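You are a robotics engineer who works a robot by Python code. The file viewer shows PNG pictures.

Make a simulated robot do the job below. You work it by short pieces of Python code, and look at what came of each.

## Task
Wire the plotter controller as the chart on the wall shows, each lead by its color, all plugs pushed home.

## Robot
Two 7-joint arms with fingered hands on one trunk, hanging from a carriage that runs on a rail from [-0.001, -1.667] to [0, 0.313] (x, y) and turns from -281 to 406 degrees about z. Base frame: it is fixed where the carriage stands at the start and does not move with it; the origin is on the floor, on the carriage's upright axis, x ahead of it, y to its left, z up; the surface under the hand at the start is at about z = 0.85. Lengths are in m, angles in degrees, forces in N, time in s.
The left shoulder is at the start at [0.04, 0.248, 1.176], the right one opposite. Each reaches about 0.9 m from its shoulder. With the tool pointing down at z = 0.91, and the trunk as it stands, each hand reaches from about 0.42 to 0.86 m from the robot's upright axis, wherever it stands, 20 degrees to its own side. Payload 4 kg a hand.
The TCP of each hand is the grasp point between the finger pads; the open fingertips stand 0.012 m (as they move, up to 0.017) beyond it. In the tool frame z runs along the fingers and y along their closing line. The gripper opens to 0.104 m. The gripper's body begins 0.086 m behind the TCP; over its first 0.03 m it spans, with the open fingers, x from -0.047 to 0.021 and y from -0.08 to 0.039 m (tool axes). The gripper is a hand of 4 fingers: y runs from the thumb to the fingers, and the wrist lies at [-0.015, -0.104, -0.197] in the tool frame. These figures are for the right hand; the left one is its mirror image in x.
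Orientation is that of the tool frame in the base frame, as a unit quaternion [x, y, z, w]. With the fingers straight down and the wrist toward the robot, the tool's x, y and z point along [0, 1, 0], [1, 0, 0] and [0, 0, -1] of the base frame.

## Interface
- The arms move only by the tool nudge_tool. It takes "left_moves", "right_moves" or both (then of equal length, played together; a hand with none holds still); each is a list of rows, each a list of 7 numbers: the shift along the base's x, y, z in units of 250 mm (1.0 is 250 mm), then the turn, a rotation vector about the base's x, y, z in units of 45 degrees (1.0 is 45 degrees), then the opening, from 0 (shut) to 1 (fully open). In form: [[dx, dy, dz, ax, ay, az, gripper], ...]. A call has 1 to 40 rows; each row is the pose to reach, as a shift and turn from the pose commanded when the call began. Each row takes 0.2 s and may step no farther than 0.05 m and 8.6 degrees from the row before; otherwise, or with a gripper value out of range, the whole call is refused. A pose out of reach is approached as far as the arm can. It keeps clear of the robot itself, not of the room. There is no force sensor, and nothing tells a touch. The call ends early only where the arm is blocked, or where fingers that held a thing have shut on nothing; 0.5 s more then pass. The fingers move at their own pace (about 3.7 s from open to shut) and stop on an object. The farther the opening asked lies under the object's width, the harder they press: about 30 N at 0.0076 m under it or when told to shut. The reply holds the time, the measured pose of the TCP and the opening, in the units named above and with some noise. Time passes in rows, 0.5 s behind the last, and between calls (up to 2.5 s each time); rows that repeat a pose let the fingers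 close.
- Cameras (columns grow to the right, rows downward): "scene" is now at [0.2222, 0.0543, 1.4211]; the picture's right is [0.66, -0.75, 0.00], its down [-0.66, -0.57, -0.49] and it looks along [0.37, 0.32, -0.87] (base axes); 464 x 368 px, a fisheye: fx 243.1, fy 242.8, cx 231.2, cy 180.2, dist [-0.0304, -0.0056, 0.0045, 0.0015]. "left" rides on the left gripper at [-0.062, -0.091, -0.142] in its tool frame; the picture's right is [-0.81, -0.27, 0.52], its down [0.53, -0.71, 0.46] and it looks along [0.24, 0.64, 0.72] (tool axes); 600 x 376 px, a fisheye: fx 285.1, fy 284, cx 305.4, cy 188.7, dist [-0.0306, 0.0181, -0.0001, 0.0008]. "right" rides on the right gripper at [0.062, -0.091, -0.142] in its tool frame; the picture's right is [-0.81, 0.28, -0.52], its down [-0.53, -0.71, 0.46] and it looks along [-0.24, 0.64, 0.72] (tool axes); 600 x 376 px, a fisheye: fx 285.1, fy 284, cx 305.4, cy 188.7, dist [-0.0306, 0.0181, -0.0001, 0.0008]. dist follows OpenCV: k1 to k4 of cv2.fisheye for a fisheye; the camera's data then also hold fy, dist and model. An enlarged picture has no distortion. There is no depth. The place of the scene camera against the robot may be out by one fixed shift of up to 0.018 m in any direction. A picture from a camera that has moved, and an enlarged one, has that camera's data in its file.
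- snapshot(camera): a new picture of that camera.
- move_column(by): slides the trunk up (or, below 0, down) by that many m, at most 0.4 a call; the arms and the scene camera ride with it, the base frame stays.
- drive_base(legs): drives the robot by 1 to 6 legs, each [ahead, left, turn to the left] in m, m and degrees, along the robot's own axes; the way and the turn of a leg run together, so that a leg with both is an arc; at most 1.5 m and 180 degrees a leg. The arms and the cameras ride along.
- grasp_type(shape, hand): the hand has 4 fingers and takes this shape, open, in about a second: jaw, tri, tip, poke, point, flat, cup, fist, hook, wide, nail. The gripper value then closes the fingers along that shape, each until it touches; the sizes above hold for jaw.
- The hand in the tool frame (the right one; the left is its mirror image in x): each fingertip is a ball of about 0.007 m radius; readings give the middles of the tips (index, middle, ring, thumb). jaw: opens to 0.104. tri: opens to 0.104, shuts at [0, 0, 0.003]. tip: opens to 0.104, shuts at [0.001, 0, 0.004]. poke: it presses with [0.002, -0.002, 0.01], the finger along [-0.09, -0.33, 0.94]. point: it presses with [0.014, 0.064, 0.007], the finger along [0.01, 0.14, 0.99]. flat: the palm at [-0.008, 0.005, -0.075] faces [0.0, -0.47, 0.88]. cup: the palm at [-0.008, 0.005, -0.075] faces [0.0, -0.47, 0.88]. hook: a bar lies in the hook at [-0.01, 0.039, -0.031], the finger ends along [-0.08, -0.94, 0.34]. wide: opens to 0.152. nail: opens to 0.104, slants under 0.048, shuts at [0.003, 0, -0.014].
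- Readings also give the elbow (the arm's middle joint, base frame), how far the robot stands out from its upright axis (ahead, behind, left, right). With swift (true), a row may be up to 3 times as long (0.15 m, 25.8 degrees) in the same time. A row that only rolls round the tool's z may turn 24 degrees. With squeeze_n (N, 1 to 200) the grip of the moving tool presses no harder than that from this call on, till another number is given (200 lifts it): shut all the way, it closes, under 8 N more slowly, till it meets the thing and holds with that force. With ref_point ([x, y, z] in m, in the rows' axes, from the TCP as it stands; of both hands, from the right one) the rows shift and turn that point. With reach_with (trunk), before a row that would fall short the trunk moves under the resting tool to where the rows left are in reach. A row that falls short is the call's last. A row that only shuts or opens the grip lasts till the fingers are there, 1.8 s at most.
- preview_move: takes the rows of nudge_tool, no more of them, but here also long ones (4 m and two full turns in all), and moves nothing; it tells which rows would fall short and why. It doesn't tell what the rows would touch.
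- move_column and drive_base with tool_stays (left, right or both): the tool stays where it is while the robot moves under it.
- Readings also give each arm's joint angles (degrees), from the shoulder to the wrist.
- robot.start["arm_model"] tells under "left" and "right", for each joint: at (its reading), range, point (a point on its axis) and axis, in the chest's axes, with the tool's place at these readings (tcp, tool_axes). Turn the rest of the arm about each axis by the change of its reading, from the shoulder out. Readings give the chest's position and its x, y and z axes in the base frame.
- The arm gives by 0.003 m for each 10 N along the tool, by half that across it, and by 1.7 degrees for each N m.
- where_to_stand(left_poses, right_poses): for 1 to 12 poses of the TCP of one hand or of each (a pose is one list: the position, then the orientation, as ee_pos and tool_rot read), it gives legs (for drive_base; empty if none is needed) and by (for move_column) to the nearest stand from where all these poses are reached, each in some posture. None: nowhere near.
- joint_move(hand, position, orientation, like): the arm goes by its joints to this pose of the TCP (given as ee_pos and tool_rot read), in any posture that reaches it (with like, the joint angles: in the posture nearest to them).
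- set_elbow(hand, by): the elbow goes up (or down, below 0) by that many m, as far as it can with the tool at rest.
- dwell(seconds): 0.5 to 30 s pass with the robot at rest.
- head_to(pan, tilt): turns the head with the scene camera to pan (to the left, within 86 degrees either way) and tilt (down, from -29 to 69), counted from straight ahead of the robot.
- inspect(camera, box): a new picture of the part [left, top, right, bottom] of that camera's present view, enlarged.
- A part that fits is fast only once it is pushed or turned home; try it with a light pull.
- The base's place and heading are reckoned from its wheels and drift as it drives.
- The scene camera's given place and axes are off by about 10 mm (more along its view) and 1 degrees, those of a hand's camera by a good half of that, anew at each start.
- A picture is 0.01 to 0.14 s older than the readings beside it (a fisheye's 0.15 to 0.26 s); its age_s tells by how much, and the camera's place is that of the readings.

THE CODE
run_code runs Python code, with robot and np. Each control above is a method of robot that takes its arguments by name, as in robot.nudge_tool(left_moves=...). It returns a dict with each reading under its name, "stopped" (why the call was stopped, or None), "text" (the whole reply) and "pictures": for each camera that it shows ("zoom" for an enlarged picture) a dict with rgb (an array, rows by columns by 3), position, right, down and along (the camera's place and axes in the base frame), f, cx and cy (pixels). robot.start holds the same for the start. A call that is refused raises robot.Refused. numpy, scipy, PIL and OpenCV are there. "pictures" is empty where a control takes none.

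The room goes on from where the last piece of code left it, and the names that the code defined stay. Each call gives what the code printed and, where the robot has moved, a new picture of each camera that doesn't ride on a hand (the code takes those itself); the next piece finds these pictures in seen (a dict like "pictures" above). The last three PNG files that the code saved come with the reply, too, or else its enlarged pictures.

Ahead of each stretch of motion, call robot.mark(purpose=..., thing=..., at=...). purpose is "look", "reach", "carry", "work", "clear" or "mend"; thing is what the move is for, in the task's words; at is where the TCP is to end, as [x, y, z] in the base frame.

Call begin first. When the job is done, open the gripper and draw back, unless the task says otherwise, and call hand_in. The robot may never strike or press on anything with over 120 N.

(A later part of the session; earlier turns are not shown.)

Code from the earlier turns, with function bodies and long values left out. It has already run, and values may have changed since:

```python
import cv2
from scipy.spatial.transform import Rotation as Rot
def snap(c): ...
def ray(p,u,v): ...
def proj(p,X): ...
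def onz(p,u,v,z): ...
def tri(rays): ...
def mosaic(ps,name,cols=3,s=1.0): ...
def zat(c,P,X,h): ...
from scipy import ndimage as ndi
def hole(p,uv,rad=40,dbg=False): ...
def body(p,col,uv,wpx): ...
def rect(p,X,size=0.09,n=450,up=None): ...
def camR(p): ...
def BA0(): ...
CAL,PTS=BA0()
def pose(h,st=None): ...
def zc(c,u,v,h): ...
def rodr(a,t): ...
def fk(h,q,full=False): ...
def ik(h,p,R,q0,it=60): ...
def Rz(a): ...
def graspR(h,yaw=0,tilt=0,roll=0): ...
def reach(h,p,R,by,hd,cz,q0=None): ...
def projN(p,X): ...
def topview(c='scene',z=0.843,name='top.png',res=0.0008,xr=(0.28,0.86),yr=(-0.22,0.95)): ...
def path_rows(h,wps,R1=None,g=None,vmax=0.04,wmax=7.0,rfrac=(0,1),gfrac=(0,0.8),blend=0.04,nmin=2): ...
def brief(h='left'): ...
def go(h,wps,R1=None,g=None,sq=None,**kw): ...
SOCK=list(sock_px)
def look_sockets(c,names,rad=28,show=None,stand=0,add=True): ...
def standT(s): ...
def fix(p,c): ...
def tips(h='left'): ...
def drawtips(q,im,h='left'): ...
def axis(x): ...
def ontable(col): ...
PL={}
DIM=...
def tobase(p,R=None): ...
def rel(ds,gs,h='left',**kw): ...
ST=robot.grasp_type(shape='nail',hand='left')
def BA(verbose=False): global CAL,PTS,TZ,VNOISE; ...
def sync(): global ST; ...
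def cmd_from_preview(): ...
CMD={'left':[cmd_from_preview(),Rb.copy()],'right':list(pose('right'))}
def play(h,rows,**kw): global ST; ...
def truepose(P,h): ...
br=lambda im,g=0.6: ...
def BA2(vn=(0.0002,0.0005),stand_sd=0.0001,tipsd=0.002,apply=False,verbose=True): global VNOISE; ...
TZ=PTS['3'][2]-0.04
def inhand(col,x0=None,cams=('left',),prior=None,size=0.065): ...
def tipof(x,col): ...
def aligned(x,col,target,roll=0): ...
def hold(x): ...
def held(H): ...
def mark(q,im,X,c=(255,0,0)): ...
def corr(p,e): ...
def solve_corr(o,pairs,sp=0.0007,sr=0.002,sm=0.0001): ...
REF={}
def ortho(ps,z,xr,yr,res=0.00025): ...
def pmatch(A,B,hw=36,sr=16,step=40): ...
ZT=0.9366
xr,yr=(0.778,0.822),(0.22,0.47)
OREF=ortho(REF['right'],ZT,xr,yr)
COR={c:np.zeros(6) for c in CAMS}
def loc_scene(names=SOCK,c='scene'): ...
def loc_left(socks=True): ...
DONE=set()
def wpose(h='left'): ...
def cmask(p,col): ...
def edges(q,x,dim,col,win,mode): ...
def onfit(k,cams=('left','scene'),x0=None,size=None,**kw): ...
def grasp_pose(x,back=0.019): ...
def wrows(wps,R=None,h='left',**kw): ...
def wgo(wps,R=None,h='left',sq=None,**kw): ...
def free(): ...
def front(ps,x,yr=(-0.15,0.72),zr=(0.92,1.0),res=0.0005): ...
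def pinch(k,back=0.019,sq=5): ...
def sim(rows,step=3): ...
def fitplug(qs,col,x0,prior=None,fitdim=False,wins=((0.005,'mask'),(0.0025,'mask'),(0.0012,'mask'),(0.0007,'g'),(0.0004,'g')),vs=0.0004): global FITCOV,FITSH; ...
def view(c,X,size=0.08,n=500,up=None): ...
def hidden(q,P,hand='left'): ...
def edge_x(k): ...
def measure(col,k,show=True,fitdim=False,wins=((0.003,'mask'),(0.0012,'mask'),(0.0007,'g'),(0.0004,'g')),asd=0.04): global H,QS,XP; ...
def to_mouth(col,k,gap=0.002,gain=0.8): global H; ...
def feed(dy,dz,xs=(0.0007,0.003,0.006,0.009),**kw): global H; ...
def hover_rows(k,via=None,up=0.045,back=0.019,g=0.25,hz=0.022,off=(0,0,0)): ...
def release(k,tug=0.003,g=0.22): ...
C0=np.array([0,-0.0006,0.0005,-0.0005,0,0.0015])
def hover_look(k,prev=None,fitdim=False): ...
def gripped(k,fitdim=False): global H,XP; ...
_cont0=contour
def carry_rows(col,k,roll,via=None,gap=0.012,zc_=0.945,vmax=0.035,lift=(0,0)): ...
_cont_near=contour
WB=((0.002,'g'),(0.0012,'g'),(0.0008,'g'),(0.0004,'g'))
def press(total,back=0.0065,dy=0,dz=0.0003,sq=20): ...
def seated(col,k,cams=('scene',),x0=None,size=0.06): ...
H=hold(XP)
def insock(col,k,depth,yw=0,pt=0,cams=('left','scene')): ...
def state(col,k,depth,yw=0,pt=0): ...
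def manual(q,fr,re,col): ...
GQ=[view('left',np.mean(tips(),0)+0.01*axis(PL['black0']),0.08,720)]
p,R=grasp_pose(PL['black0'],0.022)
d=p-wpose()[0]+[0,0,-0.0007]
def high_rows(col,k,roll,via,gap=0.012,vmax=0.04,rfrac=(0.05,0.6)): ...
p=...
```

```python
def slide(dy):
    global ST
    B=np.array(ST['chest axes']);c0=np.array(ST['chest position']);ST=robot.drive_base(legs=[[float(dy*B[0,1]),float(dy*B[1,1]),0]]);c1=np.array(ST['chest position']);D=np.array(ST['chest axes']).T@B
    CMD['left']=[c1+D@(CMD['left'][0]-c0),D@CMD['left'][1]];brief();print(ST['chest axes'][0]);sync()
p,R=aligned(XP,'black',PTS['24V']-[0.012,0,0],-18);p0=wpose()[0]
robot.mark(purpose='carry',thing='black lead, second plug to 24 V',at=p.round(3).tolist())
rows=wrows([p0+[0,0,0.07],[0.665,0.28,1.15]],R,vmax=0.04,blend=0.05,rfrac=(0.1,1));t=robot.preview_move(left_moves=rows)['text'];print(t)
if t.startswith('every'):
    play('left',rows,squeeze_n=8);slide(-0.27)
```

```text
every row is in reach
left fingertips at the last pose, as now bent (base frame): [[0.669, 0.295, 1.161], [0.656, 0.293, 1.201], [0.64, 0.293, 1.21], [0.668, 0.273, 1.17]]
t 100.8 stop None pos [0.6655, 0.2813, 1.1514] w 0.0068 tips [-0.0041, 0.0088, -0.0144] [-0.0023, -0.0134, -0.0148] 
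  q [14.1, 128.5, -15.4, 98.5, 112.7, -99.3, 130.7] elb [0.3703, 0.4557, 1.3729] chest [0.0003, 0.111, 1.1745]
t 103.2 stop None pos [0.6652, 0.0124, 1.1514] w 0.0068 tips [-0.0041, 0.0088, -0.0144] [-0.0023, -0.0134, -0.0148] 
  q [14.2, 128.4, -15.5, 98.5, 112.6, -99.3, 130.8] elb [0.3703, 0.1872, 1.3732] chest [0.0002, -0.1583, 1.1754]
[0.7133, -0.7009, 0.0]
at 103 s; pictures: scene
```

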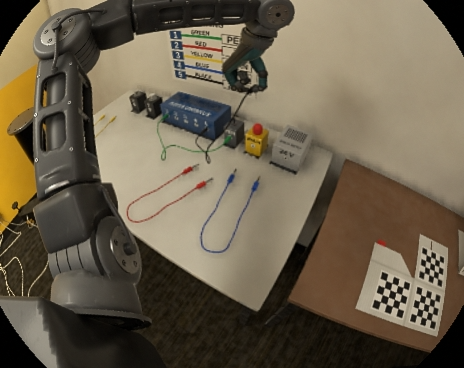

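```python
def recheck(col):
    global H,XP
    sync();COR['left']=C0.copy();x0=held(H);p,R=wpose();q=view('left',x0[:3]+(DIM[col][3]-0.028)/2*axis(x0),0.055+DIM[col][3],640,[1,0,0])
    x,t,d=fitplug([q],col,x0,lambda x:np.r_[(x[3:]-x0[3:])/0.02,((R.T@(x[:3]-0.02*axis(x)-p))[2]+0.0138)/0.0008],wins=WB if col=='black' else ((0.004,'mask'),(0.0015,'mask'),(0.0007,'g'),(0.0004,'g')))
    print(H,hold(x));H=hold(x);XP=x;return br(t[0])
mosaic([recheck('black')],'n.png')
p,R=aligned(XP,'black',PTS['24V']-[0.012,0,0]);rows=wrows([p+[-0.025,0,0.12],p-[0.02,0,0],p],R,vmax=0.035,blend=0.05);t=robot.preview_move(left_moves=rows)['text'];print(t)
if t.startswith('every'): play('left',rows)
```

```text
black front [0.6914 0.0126 1.1661] yaw,pitch [-0.6  1.8] sd [0.4 0.4 0.5] [0.3 0.8] edges [64] shift mm [[-0.15, -0.01]] 
(array([-0.025 , -0.0032, -0.0146]), array([-1.    ,  0.0027, -0.001 ])) (array([-0.0248, -0.0034, -0.0153]), array([-0.9996, -0.0153, -0.0222]))
n.png tile 640 640
every row is in reach
left fingertips at the last pose, as now bent (base frame): [[0.733, -0.056, 0.887], [0.721, -0.053, 0.934], [0.705, -0.053, 0.942], [0.731, -0.076, 0.895]]
t 106.2 stop None pos [0.7283, -0.0691, 0.8763] w 0.0068 tips [-0.0041, 0.0088, -0.0144] [-0.0023, -0.0134, -0.0148] 
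  q [-42.1, 120.7, 8.0, 87.4, 106.6, -71.6, 142.3] elb [0.4961, 0.0935, 1.2804] chest [-0.0001, -0.159, 1.1745]
at 106 s; pictures: scene, n.png
```

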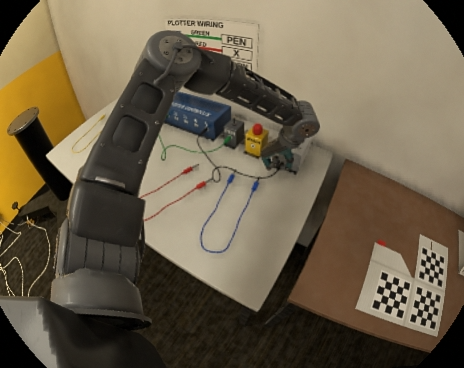

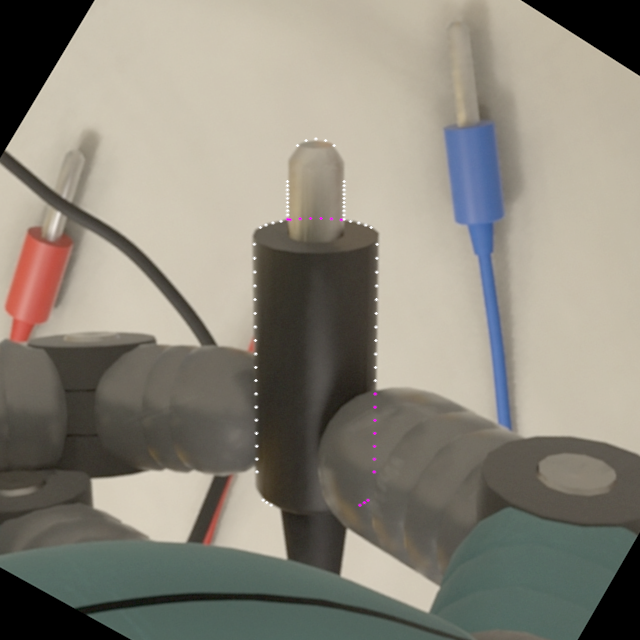

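```python
x=measure('black','24V',wins=((0.003,'g'),)+WB)
```

```text
loc scene [ 0.1032  0.1351 -0.0183  0.0971 -0.3756 -0.0566] {'2': 0.02, '3': 0.03, '4': 0.01, 'WARN': 0.01}
loc left: nothing
edge [0.7779 0.7779 0.779  0.7809 0.7809]
black front [ 0.7524 -0.0674  0.8903] yaw,pitch [-2.2 -2. ] sd [0.1 0.1 0.2] [0.2 0.8] edges [64, 56] shift mm [[-0.17, -0.05], [-0.05, 0.08]] 
in hand (array([-0.0245, -0.0032, -0.0135]), array([-0.9991, -0.0352,  0.0231])) change mm [0.3115 0.1391 1.7416] 
TIP-SOCKET mm [-14.7923   0.0027  -1.4044] pred [-14.4304   0.7198   0.636 ] FRONT-SOCKET [-24.22     0.3597  -1.0805]
m.png tile 640 640
at 106 s; pictures: m.png
```

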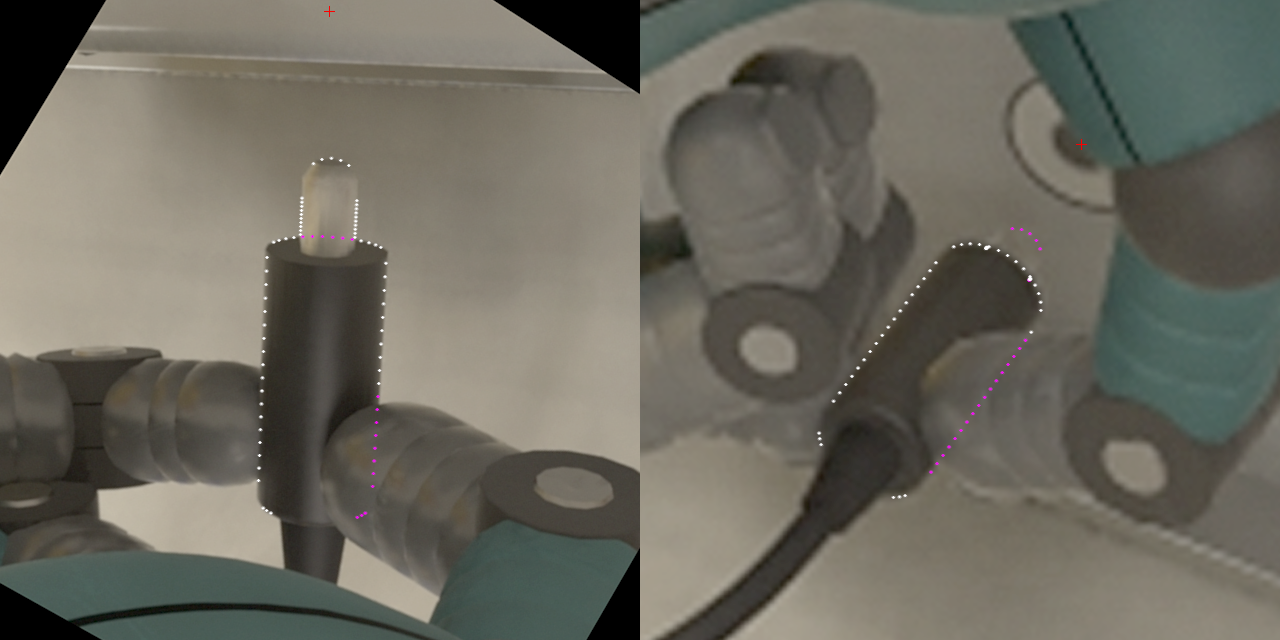

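```python
xr2,yr2=(0.778,0.826),(-0.125,-0.01)
def pmatch(A,B,hw=36,sr=16,step=40,mins=25):
    out=[];a,ma,G=A;b,mb,_=B;m=hw+sr
    for r in range(m,a.shape[0]-m,step//2):
        for c in range(m,a.shape[1]-m,step):
            if not(ma[r-hw:r+hw+1,c-hw:c+hw+1].all() and mb[r-m:r+m+1,c-m:c+m+1].all()): continue
            t=a[r-hw:r+hw+1,c-hw:c+hw+1]
            if t.std()<mins: continue
            s=cv2.matchTemplate(b[r-m:r+m+1,c-m:c+m+1],t,cv2.TM_CCOEFF_NORMED);i,j=np.unravel_index(s.argmax(),s.shape)
            if s[i,j]<0.85 or min(i,j)==0 or max(i,j)==2*sr: continue
            di=(s[i-1,j]-s[i+1,j])/2/(s[i-1,j]+s[i+1,j]-2*s[i,j]);dj=(s[i,j-1]-s[i,j+1])/2/(s[i,j-1]+s[i,j+1]-2*s[i,j])
            out.append((G[r,c],G[r,c]+(i-sr+di)*(G[1,0]-G[0,0])+(j-sr+dj)*(G[0,1]-G[0,0])))
    return np.array(out)
zz=[];dd=[]
for z in (0.930,0.932,0.934):
    m=pmatch(ortho(REF['scene'],z,xr2,yr2),ortho(REF['right'],z,xr2,yr2),mins=15);d=np.median(m[:,1]-m[:,0],axis=0)*1000;print(z,len(m),d);zz.append(z);dd.append(d[0])
ZT2=float(np.interp(0,dd,zz));print(ZT2)
TEX=[(ZT,xr,yr,OREF,np.arange(0.25,0.45,0.035)),(ZT2,xr2,yr2,ortho(REF['scene'],ZT2,xr2,yr2),[-0.09,-0.068,-0.045])]
def loc_left(socks=True):
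    P=fix(snap('left'),'left');pairs=[]
    for z,xr_,yr_,O,ys in TEX:
        zs=[]
        for y in ys:
            X=np.array([0.803,y,z]);uv=proj(P,X)
            if 20<uv[0]<580 and 20<uv[1]<356 and np.hypot(uv[0]-305,uv[1]-189)<250: zs.append(fix(zc('left',*uv,min(100,0.04/np.linalg.norm(X-P['position'])*285)),'left'))
        if zs: pairs+=[(a,(b-P['position'])/np.linalg.norm(b-P['position'])) for a,b in pmatch(O,ortho(zs,z,xr_,yr_),mins=25 if z==ZT else 15)]
    n=len(pairs)
    if socks and P['position'][0]<0.75:
        v,t,_=look_sockets('left',free(),rad=10,add=False);pairs+=[(PTS[k],camR(P)@d) for k,d in v['obs'].items()]
    if len(pairs)<2: COR['left']=np.zeros(6);print('loc left: nothing');return
    e,r=solve_corr(P['position'],pairs);COR['left']=e;print('loc left',e*1000,n,len(pairs)-n,'res',np.median(r)*1000)
x=measure('black','24V',wins=((0.003,'g'),)+WB);print(COR['left'])
```

```text
0.93 36 [0.1821 0.0223 0.    ]
0.932 35 [1.0072 0.3695 0.    ]
0.934 34 [1.858  0.7169 0.    ]
0.93
loc scene [ 0.1064  0.1413 -0.0217  0.0965 -0.3742 -0.0605] {'2': 0.02, '3': 0.03, '4': 0.01, 'WARN': 0.01}
loc left [-1.7542 -0.8412  0.9777  2.1808  1.77    0.5299] 39 0 res 0.03804705341480347
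edge [0.7759 0.7759 0.7771 0.779  0.779 ]
black front [ 0.7523 -0.0674  0.8905] yaw,pitch [-2.2 -1.8] sd [0.1 0.1 0.2] [0.2 0.8] edges [64, 39] shift mm [[-0.57, -0.05], [-0.05, 0.09]] 
in hand (array([-0.0244, -0.0034, -0.0131]), array([-0.9992, -0.0358,  0.0185])) change mm [ 0.3883 -0.0421  2.1516] 
TIP-SOCKET mm [-14.8786  -0.0093  -1.2215] pred [-14.4292   0.9908   1.1103] FRONT-SOCKET [-24.3069   0.3526  -0.9231]
m.png tile 640 640
[-0.0014 -0.0008  0.001   0.0022  0.0018  0.0005]
at 106 s; pictures: m.png
```

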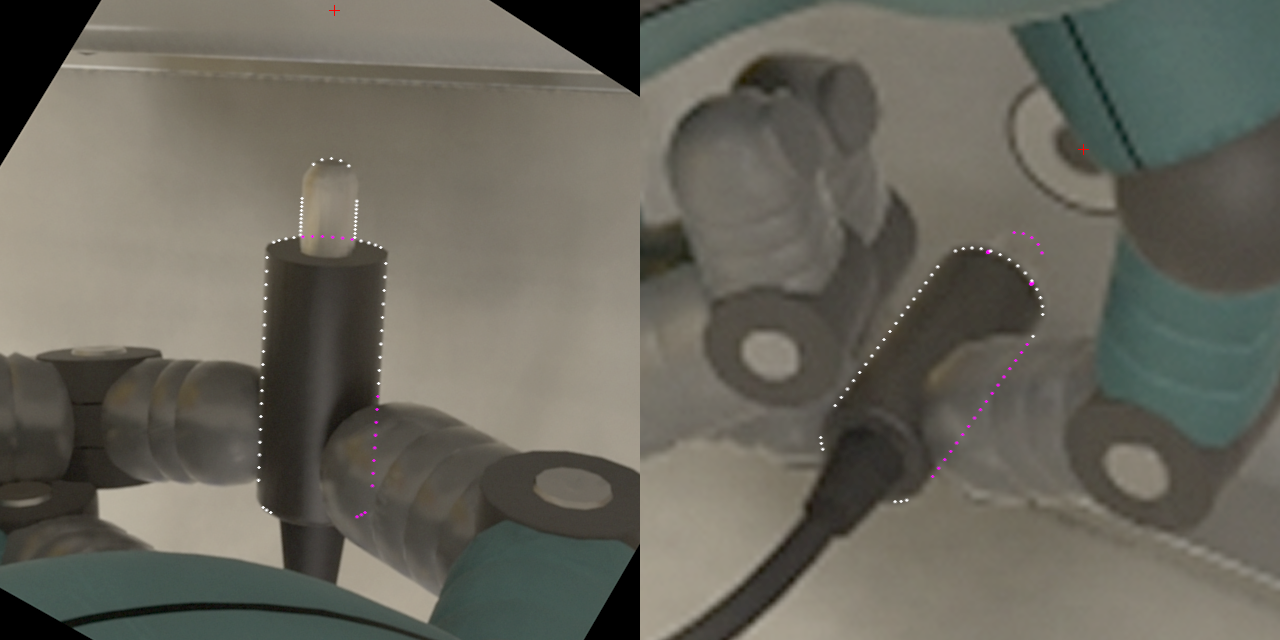

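```python
ZT2=0.9296;TEX[1]=(ZT2,xr2,yr2,ortho(REF['scene'],ZT2,xr2,yr2),[-0.09,-0.068,-0.045])
def edge_x(k):
    z=(0.9364 if k in '12345' else 0.9294)-0.0016;X=np.array([0.777,PTS[k][1],z]);q=view('left',X,0.05,600)
    if q['position'][0]<0.779: return None
    xs=np.arange(0.772,0.782,0.00005);out=[]
    for y in PTS[k][1]+np.array([-0.018,-0.013,0.004,0.01,0.016]):
        G=np.stack(list(np.meshgrid(xs,y+np.linspace(-0.002,0.002,9),indexing='ij'))+[np.full((len(xs),9),z)],-1);uv=projN(q,G)
        pr=ndi.map_coordinates(q['rgb'][...,2 if k=='WARN' else 0].astype(float),[uv[...,1],uv[...,0]],order=1).mean(1);g=-ndi.gaussian_filter1d(pr,3,order=1);out.append(xs[g.argmax()])
    print('edge',np.array(out));return np.median(out)
def locate(k):
    sync();loc_scene([s for s in SOCK if s not in DONE and s!=k]);loc_left();vs=np.ones((2,2))*0.00012
    if k in ('X','Y','WARN','PEN'):
        got=COR['left'].any()
        if not got: COR['left']=C0.copy()
        e=edge_x(k);vs[0,0]=0.0004 if got else 0.001
        if e is not None: COR['left'][0]+=PTS[k][0]+0.00075-e
        elif not got: vs[0,1]=0.001
    return vs
def measure(col,k,show=True,fitdim=False,wins=None,asd=0.04):
    global H,XP,QS
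    wins=wins or (WB if col=='black' else ((0.003,'mask'),(0.0012,'mask'),(0.0007,'g'),(0.0004,'g')));vs=locate(k)
    x0=held(H);size=0.056+DIM[col][3];QS=qs=[view(c,x0[:3]+(DIM[col][3]-0.024)/2*axis(x0),size,640,[1,0,0] if c=='left' else None) for c in ('left','scene')]
    x,t,d=fitplug(qs,col,x0,lambda x:np.r_[(x[:3]-x0[:3])/0.003,(x[3:]-x0[3:])/asd],fitdim,wins=wins,vs=vs)
    h=hold(x);print('in hand',h,'change mm',(h[0]-H[0])*1000,'\nTIP-SOCKET mm',(tipof(x,col)-PTS[k])*1000,'pred',(tipof(x0,col)-PTS[k])*1000,'FRONT-SOCKET',(x[:3]-PTS[k])*1000,'lag',(CMD['left'][0]-wpose()[0])*1000)
    XP=x
    if show: mosaic([mark(q,br(i),PTS[k]) for q,i in zip(qs,t)],'m.png')
    return x
x=measure('black','24V',wins=((0.003,'g'),)+WB);to_mouth('black','24V')
```

```text
loc scene [ 0.1007  0.1323 -0.0154  0.0956 -0.3776 -0.0527] {'2': 0.02, '3': 0.03, '4': 0.01, 'WARN': 0.01}
loc left [-1.3708 -1.0159  0.7193  2.2714  1.2633  0.4217] 40 0 res 0.037057382107549657
black front [ 0.7525 -0.0672  0.8904] yaw,pitch [-2.2 -1.9] sd [0.1 0.1 0.2] [0.2 0.8] edges [64, 39] shift mm [[-0.16, -0.05], [0.07, 0.17]] 
in hand (array([-0.0244, -0.0032, -0.0134]), array([-0.9992, -0.0354,  0.021 ])) change mm [0.3415 0.226  1.8713] 
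TIP-SOCKET mm [-14.721    0.1706  -1.3321] pred [-14.3227   0.8328   0.84  ] FRONT-SOCKET [-24.1486   0.5369  -1.0145] lag [ 0.5538 -1.3803  0.7286]
m.png tile 640 640
shift [13.1178 -1.226   0.4171]
t 107.3 stop None pos [0.7413, -0.0707, 0.8785] w 0.0068 tips [-0.0041, 0.0088, -0.0144] [-0.0023, -0.0134, -0.0148] 
  q [-44.2, 121.6, 9.3, 84.8, 107.4, -71.2, 143.3] elb [0.498, 0.0825, 1.2774] chest [-0.0001, -0.159, 1.1745]
at 107 s; pictures: scene, m.png
```

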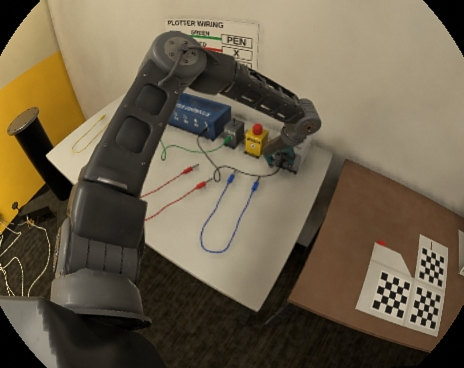

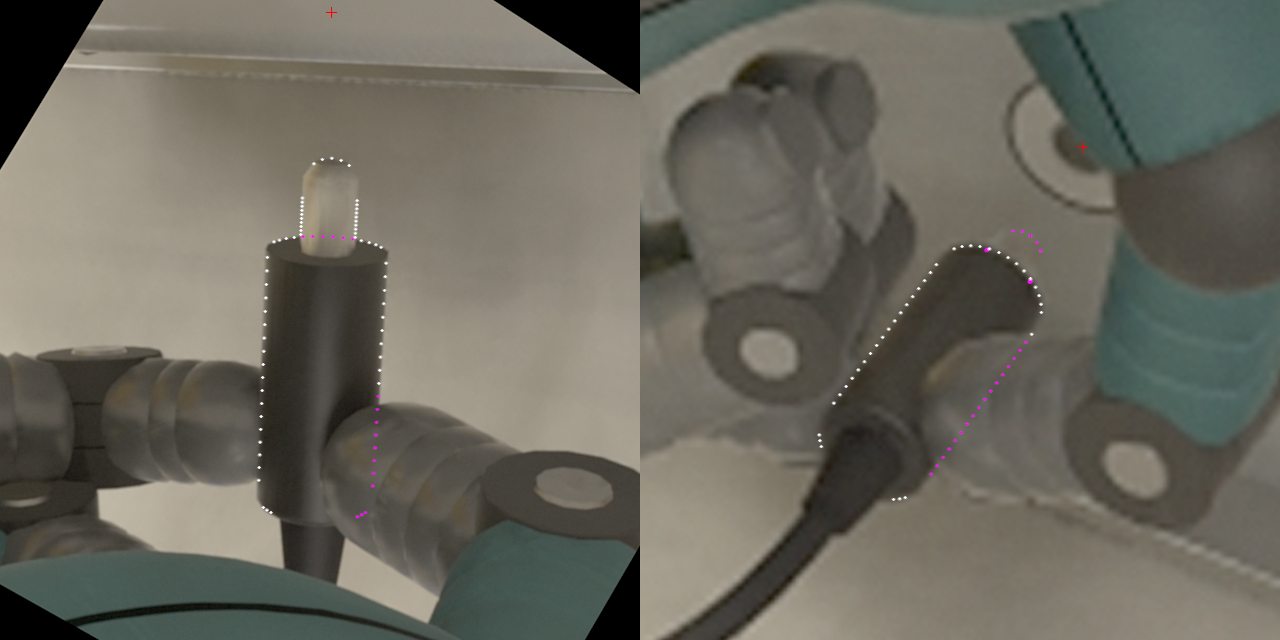

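```python
x=measure('black','24V')
```

```text
loc scene [ 0.0985  0.1298 -0.0215 -0.0178 -0.3401  0.0098] {'2': 0.01, '3': 0.0, '4': 0.01, 'WARN': 0.01}
loc left [ 0.229  -1.5833  1.1443  2.1159 -0.1363  1.1783] 36 0 res 0.05435211375479985
black front [ 0.7676 -0.0679  0.8915] yaw,pitch [-0.5 -0.7] sd [0.2 0.1 0.2] [0.3 0.9] edges [26, 65] shift mm [[-0.26, -0.01], [0.21, 0.16]] 
in hand (array([-0.0244, -0.0032, -0.0133]), array([-0.9989, -0.039 ,  0.0267])) change mm [ 0.0157 -0.0853  0.0722] 
TIP-SOCKET mm [ 0.4023 -0.2727  0.0021] pred [ 0.4147 -0.1194  0.0853] FRONT-SOCKET [-9.0368 -0.1956  0.1139] lag [-1.859  -1.0946  0.6156]
m.png tile 640 640
at 107 s; pictures: m.png
```

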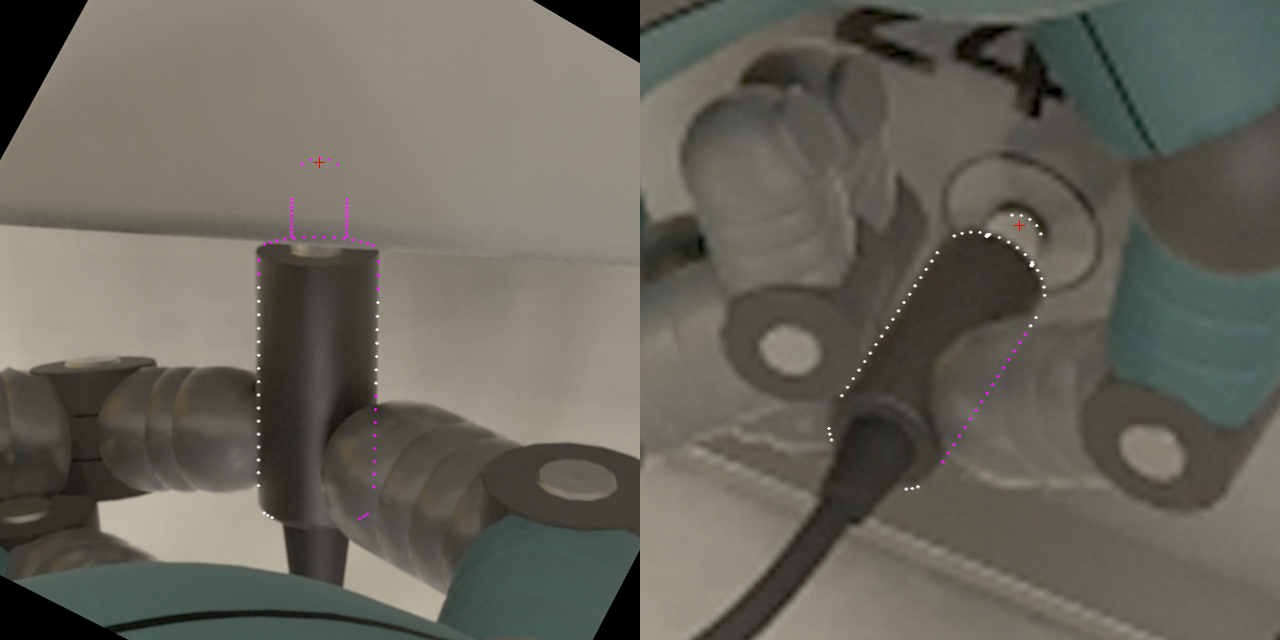

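```python
feed(0.2,0.2,xs=(0.002,0.004))
rel([[0.0003,0,0],[0.0006,0,0.0001],[0.001,0,0.0003],[0.003,0,0.001],[0.006,0,0.0015],[0.009,0,0.0018],[0.012,0,0.002]],0.0,squeeze_n=28)
```

```text
t 108.2 stop None pos [0.7444, -0.0694, 0.8771] w 0.0068 tips [-0.0041, 0.0088, -0.0144] [-0.0023, -0.0134, -0.0148] 
  q [-44.8, 121.8, 9.6, 84.0, 107.7, -71.2, 142.7] elb [0.4963, 0.0855, 1.276] chest [-0.0005, -0.1589, 1.1745]
t 109.9 stop None pos [0.7536, -0.0694, 0.8773] w 0.005 tips [-0.0041, 0.0088, -0.0144] [-0.0004, -0.0114, -0.016] 
  q [-46.9, 122.4, 11.0, 81.1, 108.9, -71.5, 140.9] elb [0.5016, 0.079, 1.2767] chest [-0.0012, -0.1596, 1.175]
at 110 s; pictures: scene
```

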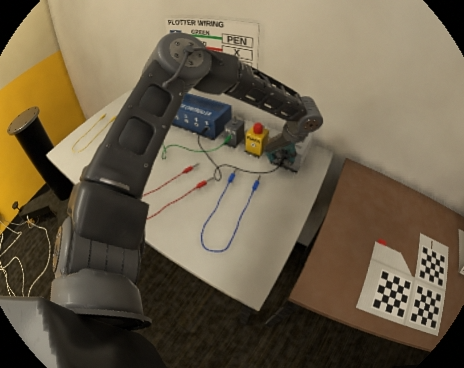

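```python
x=measure('black','24V',wins=((0.004,'g'),)+WB);t,_=seated('black','24V',x0=x)
```

```text
loc scene [-0.0523  0.048  -0.0875  0.3715  0.6326  0.1608] {'2': 0.02, '3': 0.01, '4': 0.03, 'WARN': 0.01}
loc left [-0.4624  0.4382  0.5055  2.469   0.3839  0.2268] 33 0 res 0.0396462546108635
black front [ 0.7762 -0.0683  0.8943] yaw,pitch [-4.4 -1. ] sd [0.2 0.2 0.4] [0.8 2. ] edges [10, 25] shift mm [[-0.2, 0.0], [0.15, 0.1]] 
in hand (array([-0.0234, -0.0057, -0.0155]), array([-0.9933, -0.1056,  0.0464])) change mm [ 0.9766 -2.4273 -2.2073] 
TIP-SOCKET mm [ 9.0129 -1.3164  2.7543] pred [ 9.9357  1.0127 -0.1102] FRONT-SOCKET [-0.3983 -0.5992  2.9203] lag [ 4.7036 -2.1221  2.6791]
m.png tile 640 640
black front [ 0.7778 -0.0675  0.8915] yaw,pitch [-1.9 -0.3] sd [0.3 0.1 0.2] [0.4 0.9] edges [30] shift mm [[-0.07, -0.05]] 
SEAT 24V [1.2317 0.2331 0.0633]
at 110 s; pictures: m.png
```

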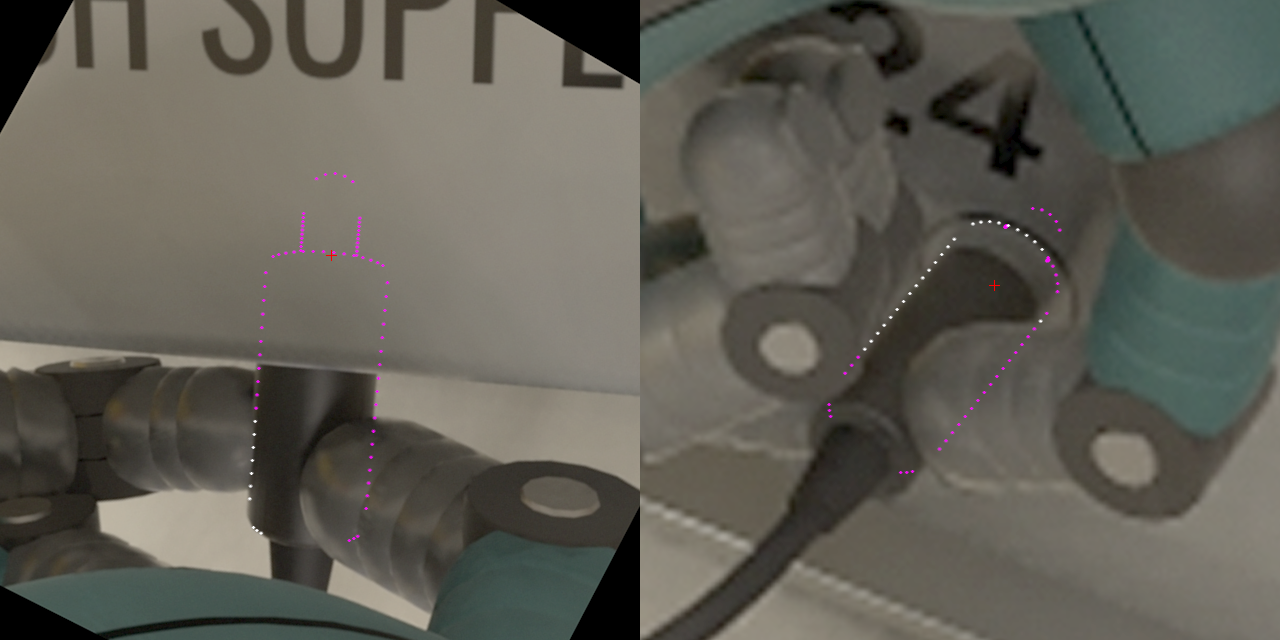

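```python
WB0=WB;WB=WB0[1:];x=insock('black','24V',0.0017,-0.04,0);WB=WB0
rel([[0.002,-0.0003,0.0003],[0.004,-0.0006,0.0007],[0.0055,-0.0008,0.001],[0.0055,-0.0008,0.001],[0.001,-0.0005,0],[-0.003,0,-0.0015]],0.0)
```

```text
black front [ 0.7746 -0.0673  0.8914] yaw,pitch [-4.5 -0.2] sd [0.2 0.1 0.1] [0.4 0.9] edges [10, 35] shift mm [[-0.2, -0.02], [0.1, 0.09]] 
front-socket [-2.0049  0.4005  0.0068]
m.png tile 640 640
t 111.5 stop None pos [0.7526, -0.0709, 0.8766] w 0.005 tips [-0.0041, 0.0088, -0.0144] [-0.0004, -0.0114, -0.016] 
  q [-46.8, 122.4, 11.0, 81.5, 108.6, -71.3, 141.4] elb [0.5016, 0.079, 1.2767] chest [-0.0021, -0.1578, 1.1737]
at 112 s; pictures: scene, m.png
```

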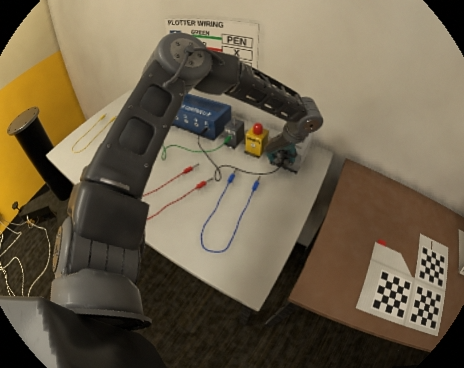

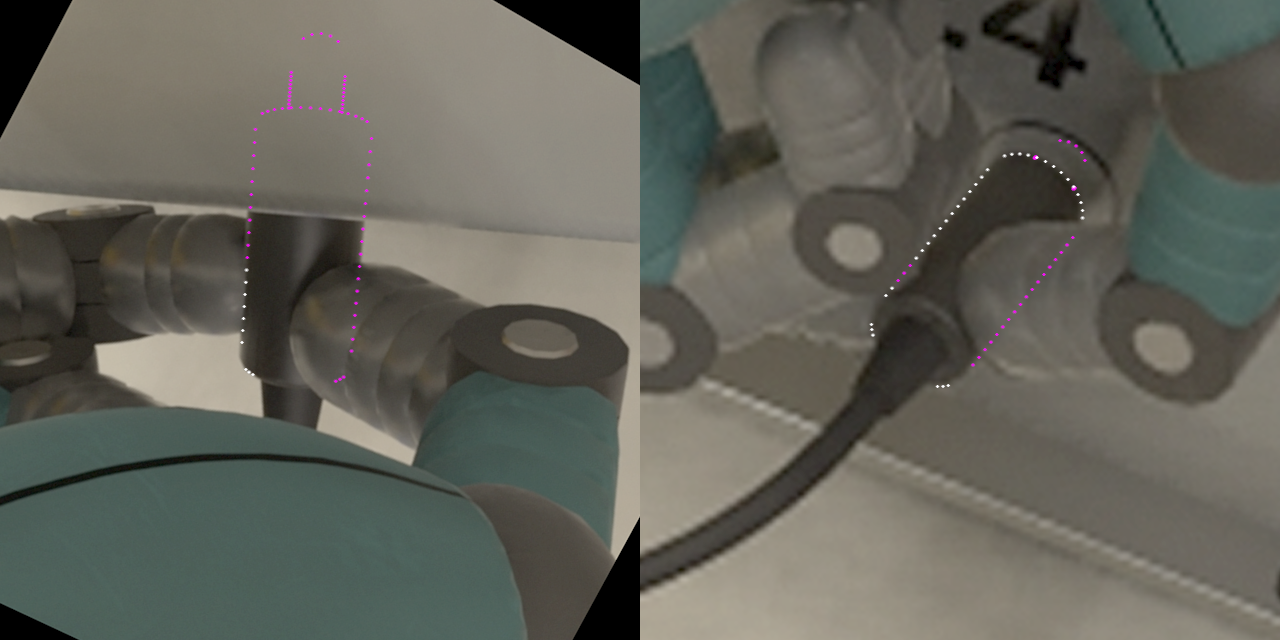

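```python
locate('24V');WB=WB0[1:];x=insock('black','24V',0.0,0,0);WB=WB0;print(hold(x),CMD['left'][0]-wpose()[0]);_=topview(z=TZ+0.004,xr=(0.32,0.82),yr=(-0.15,0.45),res=0.0005)
```

```text
loc scene [-0.0168  0.464   0.034  -0.1688 -0.1003 -0.2695] {'Y': 1.57, '2': 0.04, '3': 0.05, '4': 0.03, 'WARN': 0.03}
loc left [ 0.2492 -0.2674  0.4372  2.0086 -0.1722 -0.1056] 33 0 res 0.036488554726647776
black front [ 0.7768 -0.0676  0.8914] yaw,pitch [-1.8 -1.7] sd [0.2 0.1 0.2] [0.4 1. ] edges [9, 34] shift mm [[-0.2, -0.02], [0.11, 0.1]] 
front-socket [0.232  0.1295 0.0052]
m.png tile 640 640
(array([-0.0229, -0.0033, -0.0136]), array([-0.997 , -0.0576,  0.0521])) [ 0.0003 -0.0012  0.0017]
at 112 s; pictures: m.png, top.png
```

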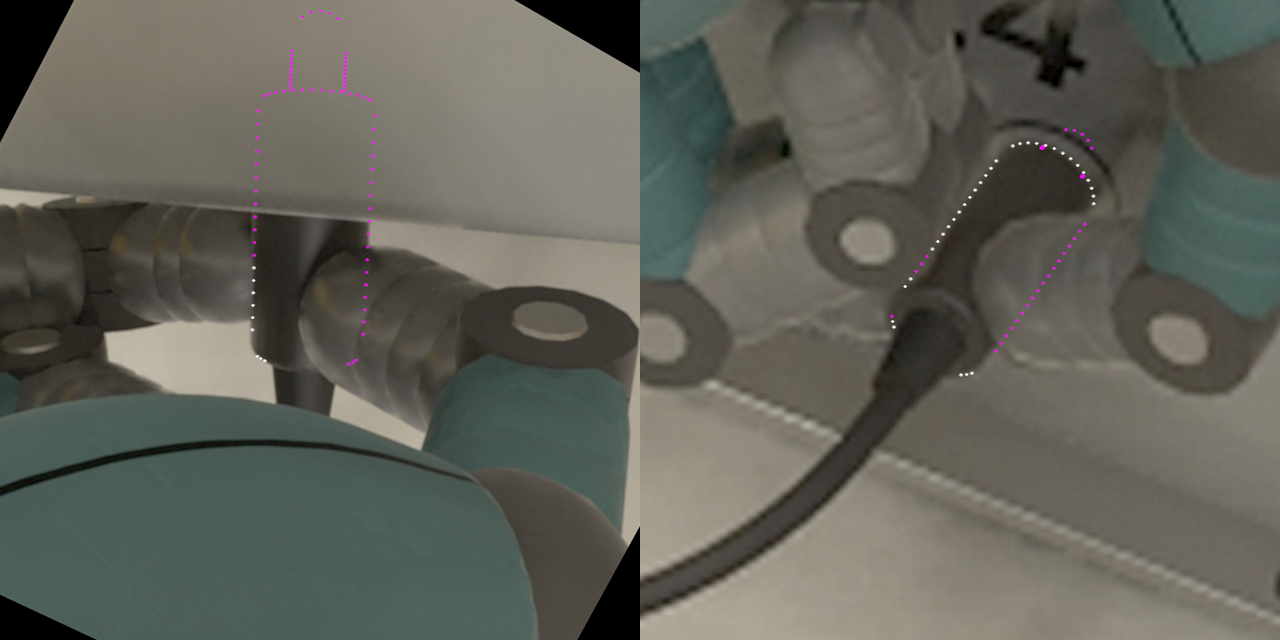

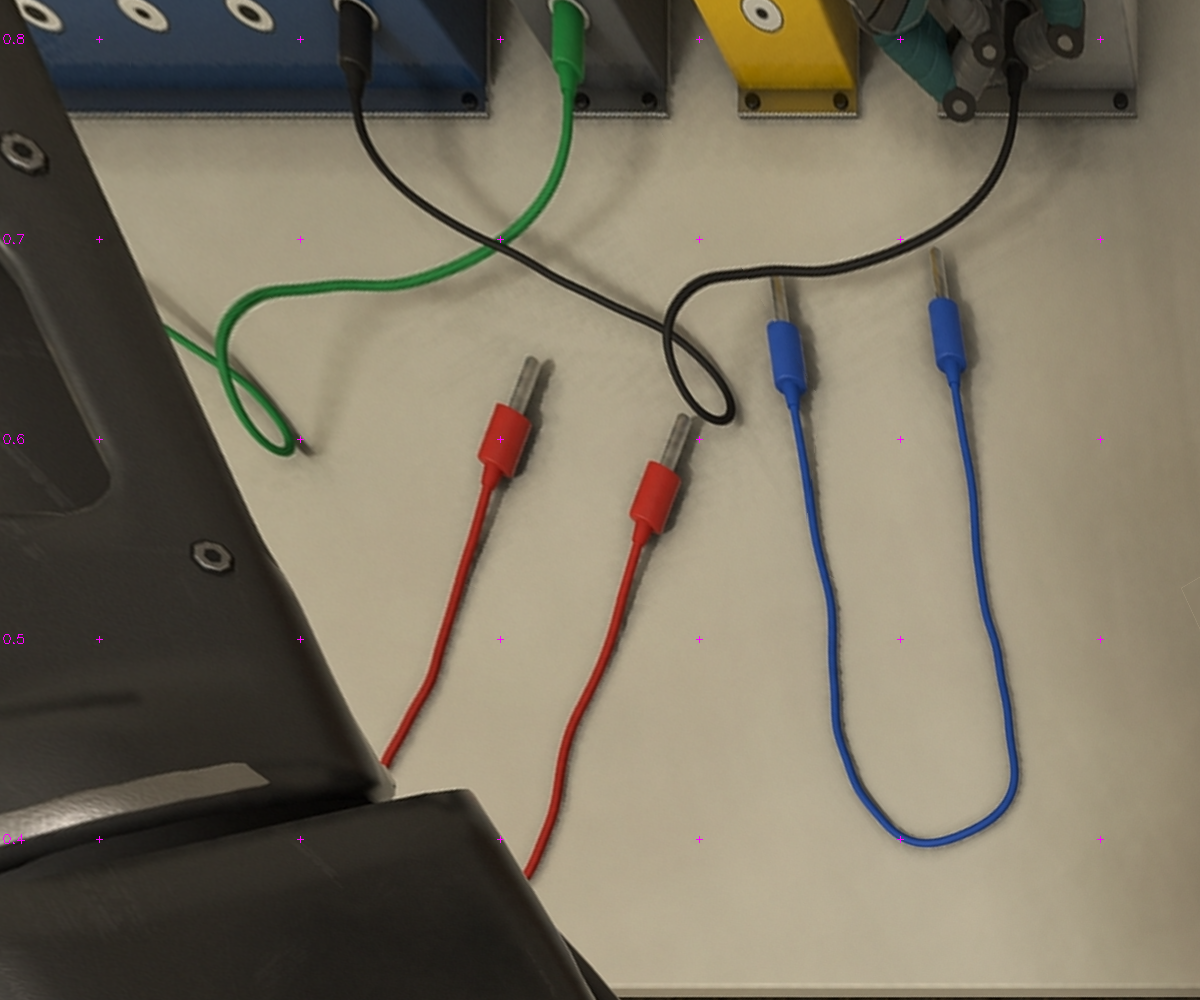

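```python
PL['red0'][:2]-=0.001;t=onfit('red0',('scene',));t+=onfit('red1',('scene',))
release('24V',tug=0.002)
rows,p=hover_rows('red0',back=0.021,via=[[0.66,0.03,0.955]],up=0.06,g=0.27);robot.mark(purpose='reach',thing='red lead, first plug',at=p.round(3).tolist())
def safe(rows,**kw):
    t=robot.preview_move(left_moves=rows)['text'];print(len(rows),t.split('\n')[0])
    if t.startswith('every'): play('left',rows,**kw);return True
    return False
safe(rows)
```

```text
red front [0.6102 0.1903 0.859 ] yaw,pitch [-20.2   0.1] sd [0.6 0.6 0.5] [0.4 0.5] edges [81] shift mm [[-0.01, -0.07]] 
red front [0.5819 0.1156 0.8589] yaw,pitch [-20.4   0. ] sd [0.6 0.5 0.5] [0.4 0.5] edges [81] shift mm [[-0.0, -0.03]] 
t 112.0 stop None pos [0.7528, -0.0704, 0.8784] w 0.0049 tips [-0.0037, 0.0089, -0.0141] [-0.0004, -0.0114, -0.016] 
  q [-46.4, 122.2, 10.7, 82.0, 108.4, -71.3, 141.6] elb [0.5018, 0.0808, 1.2768] chest [-0.0003, -0.1588, 1.1745]
t 113.3 stop None pos [0.7532, -0.0705, 0.8788] w 0.0243 tips [-0.0022, 0.0189, -0.0136] [-0.0021, -0.0198, -0.0153] 
  q [-46.5, 122.2, 10.8, 81.8, 108.5, -71.4, 141.4] elb [0.5018, 0.0808, 1.2768] chest [-0.0001, -0.1589, 1.1745]
16 every row is in reach
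t 117.0 stop None pos [0.5873, 0.1984, 0.8647] w 0.0277 tips [-0.0018, 0.0214, -0.0137] [-0.0014, -0.0217, -0.0154] 
  q [8.2, 130.8, -65.4, 124.0, 66.1, -51.6, 143.8] elb [0.3772, 0.1893, 1.366] chest [-0.0001, -0.1589, 1.175]
at 117 s; pictures: scene, 1137_zoom.png, 1139_zoom.png
```

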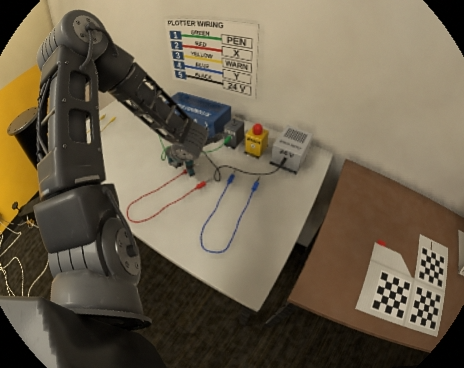

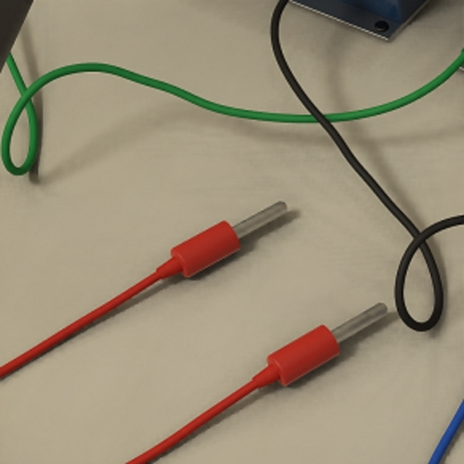

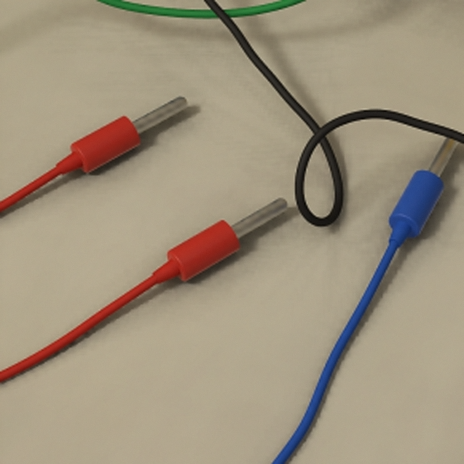

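```python
WB=WB0[1:];hover_look('red0',('black','24V'),True);WB=WB0
```

```text
loc scene [ 0.002   0.035   0.0188  0.1956 -0.0948  0.1553] {'WARN': 0.0}
black front [ 0.7768 -0.0676  0.8914] yaw,pitch [-1.9 -0.4] sd [0.3 0.1 0.2] [0.3 0.9] edges [56] shift mm [[-0.05, -0.03]] 
SEAT 24V [0.1979 0.1581 0.0306]
red front [0.6106 0.1888 0.8585] yaw,pitch [-20.1   0. ] sd [0.3 0.4 0.4] [0.3 0.4] edges [67, 34] shift mm [[0.2, 0.13], [-1.1, -0.8]] [ 7.3339 27.8821  3.1373 29.2679]
m.png tile 480 480
[0.5889 0.1979 0.8655] [0.5907 0.1971 0.8446]
at 117 s; pictures: m.png
```

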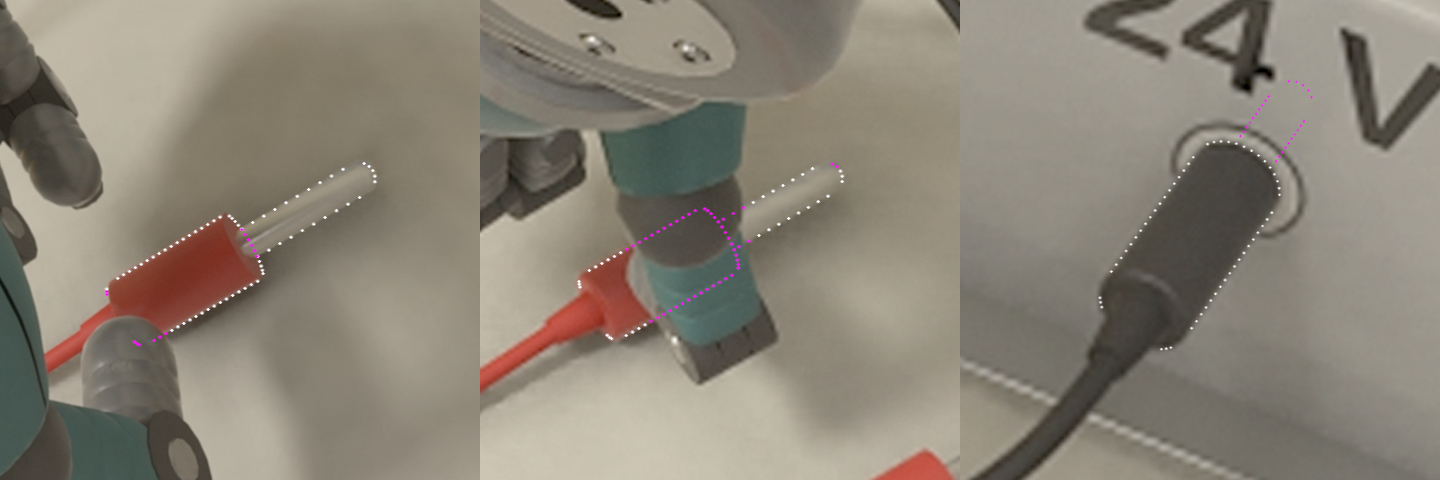

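```python
DIM['red']=[0.00733,0.0276,0.00315,0.0296];DIM['blue']=list(DIM['red'])
pinch('red0',back=0.0215)
```

```text
t 119.6 stop None pos [0.5861, 0.1987, 0.8457] w 0.0105 tips [-0.0033, 0.0109, -0.0141] [-0.0031, -0.0133, -0.0156] 
  q [7.4, 127.4, -66.2, 123.2, 61.7, -52.1, 147.3] elb [0.3866, 0.1962, 1.3542] chest [-0.0001, -0.1589, 1.1749]
at 120 s; pictures: scene
```

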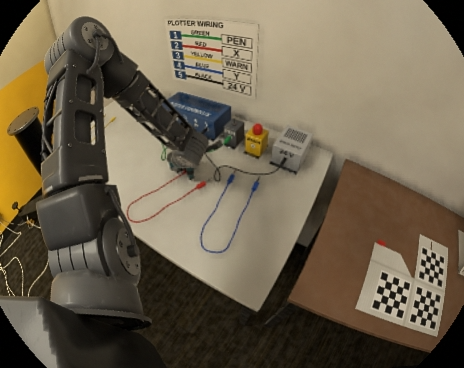

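```python
x=gripped('red0',True)
```

```text
red front [0.6109 0.1891 0.8586] yaw,pitch [-20.6   0.2] sd [0.4 0.7 0.6] [0.5 0.7] edges [63] shift mm [[0.02, -0.0]] [ 7.6899 27.2607  3.239  29.5255]
in hand (array([-0.0241, -0.0012, -0.0135]), array([-1.    , -0.004 , -0.0002]))
m.png tile 640 640
at 120 s; pictures: m.png
```

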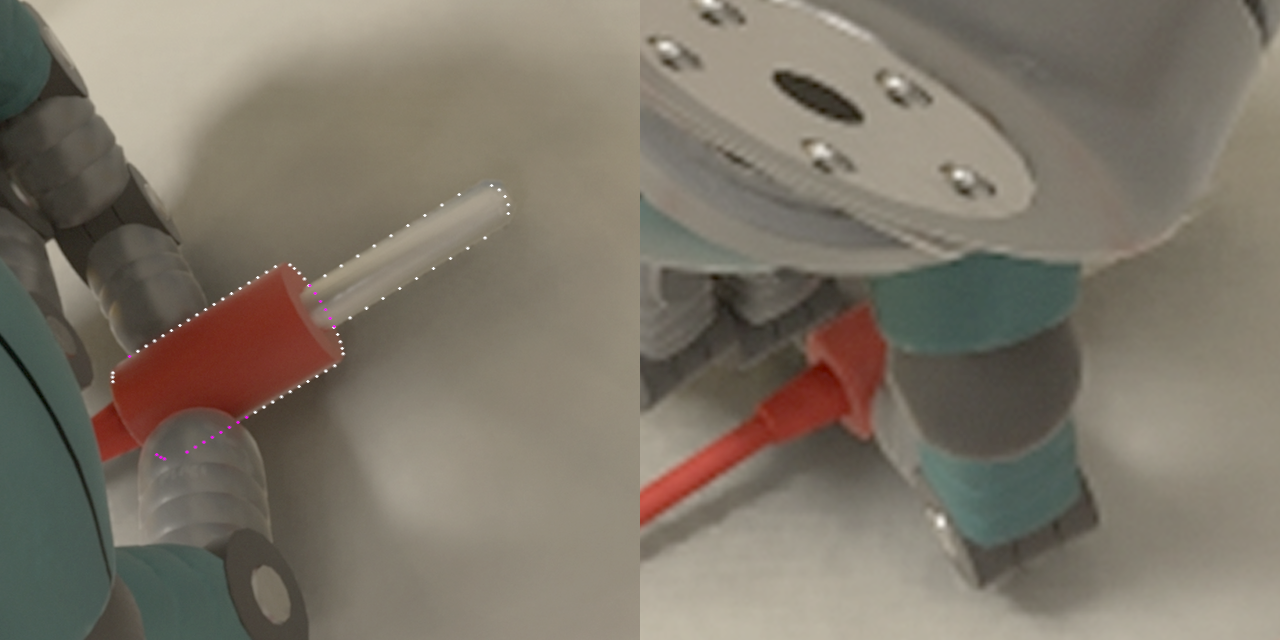

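```python
p,R=aligned(XP,'red',PTS['2']-[0.012,0,0],-7);p0=wpose()[0]
robot.mark(purpose='carry',thing='red lead, first plug to controller socket 2',at=p.round(3).tolist())
if safe(wrows([p0+[0,0,0.04],[0.60,0.175,0.97]],R,vmax=0.025,blend=0.03,rfrac=(0.15,1)),squeeze_n=8): slide(0.23)
```

```text
7 every row is in reach
t 121.6 stop None pos [0.5989, 0.1745, 0.969] w 0.0093 tips [-0.0028, 0.011, -0.0142] [-0.0031, -0.0133, -0.0156] 
  q [22.3, 136.7, -58.2, 119.1, 95.2, -70.1, 133.0] elb [0.3231, 0.2086, 1.3844] chest [0.0006, -0.1574, 1.1758]
t 123.8 stop None pos [0.5982, 0.4045, 0.9683] w 0.0091 tips [-0.0028, 0.011, -0.0142] [-0.0018, -0.0144, -0.0153] 
  q [22.3, 136.7, -58.2, 119.1, 95.1, -70.0, 133.0] elb [0.3243, 0.4419, 1.3838] chest [-0.0006, 0.0706, 1.1754]
[0.7134, -0.7008, 0.0001]
at 124 s; pictures: scene
```

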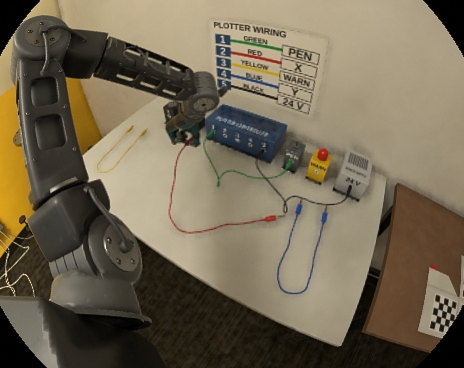

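```python
sync();COR['left']=C0.copy();loc_scene(free());loc_left();x0=held(H);qs=[view(c,x0[:3],0.085,700,[1,0,0] if c=='left' else None) for c in ('left','scene')]
x,t,d=fitplug(qs,'red',x0,lambda x:np.r_[(x[:3]-x0[:3])/0.002,(x[3:]-x0[3:])/0.04],True,vs=0.0004);print(hold(x));mosaic([br(i) for i in t],'m.png')
```

```text
loc scene [ 0.2038  0.2295 -0.0922  0.8921 -0.4872  0.2705] {'X': 0.0, '2': 0.03, '3': 0.02, '4': 0.0, 'WARN': 0.02}
loc left [ 0.2299  0.8313  0.1701  2.7484 -0.9067  1.4807] 26 4 res 0.029744019026573434
red front [0.6244 0.4049 0.9833] yaw,pitch [-0.7 -1.4] sd [0.3 0.4 0.6] [0.4 0.7] edges [65, 23] shift mm [[0.11, -0.0], [-0.07, -0.05]] [ 7.369  27.3466  3.1486 29.8997]
(array([-0.0241, -0.002 , -0.014 ]), array([-0.9998, -0.011 ,  0.0181]))
m.png tile 700 700
at 124 s; pictures: m.png
```

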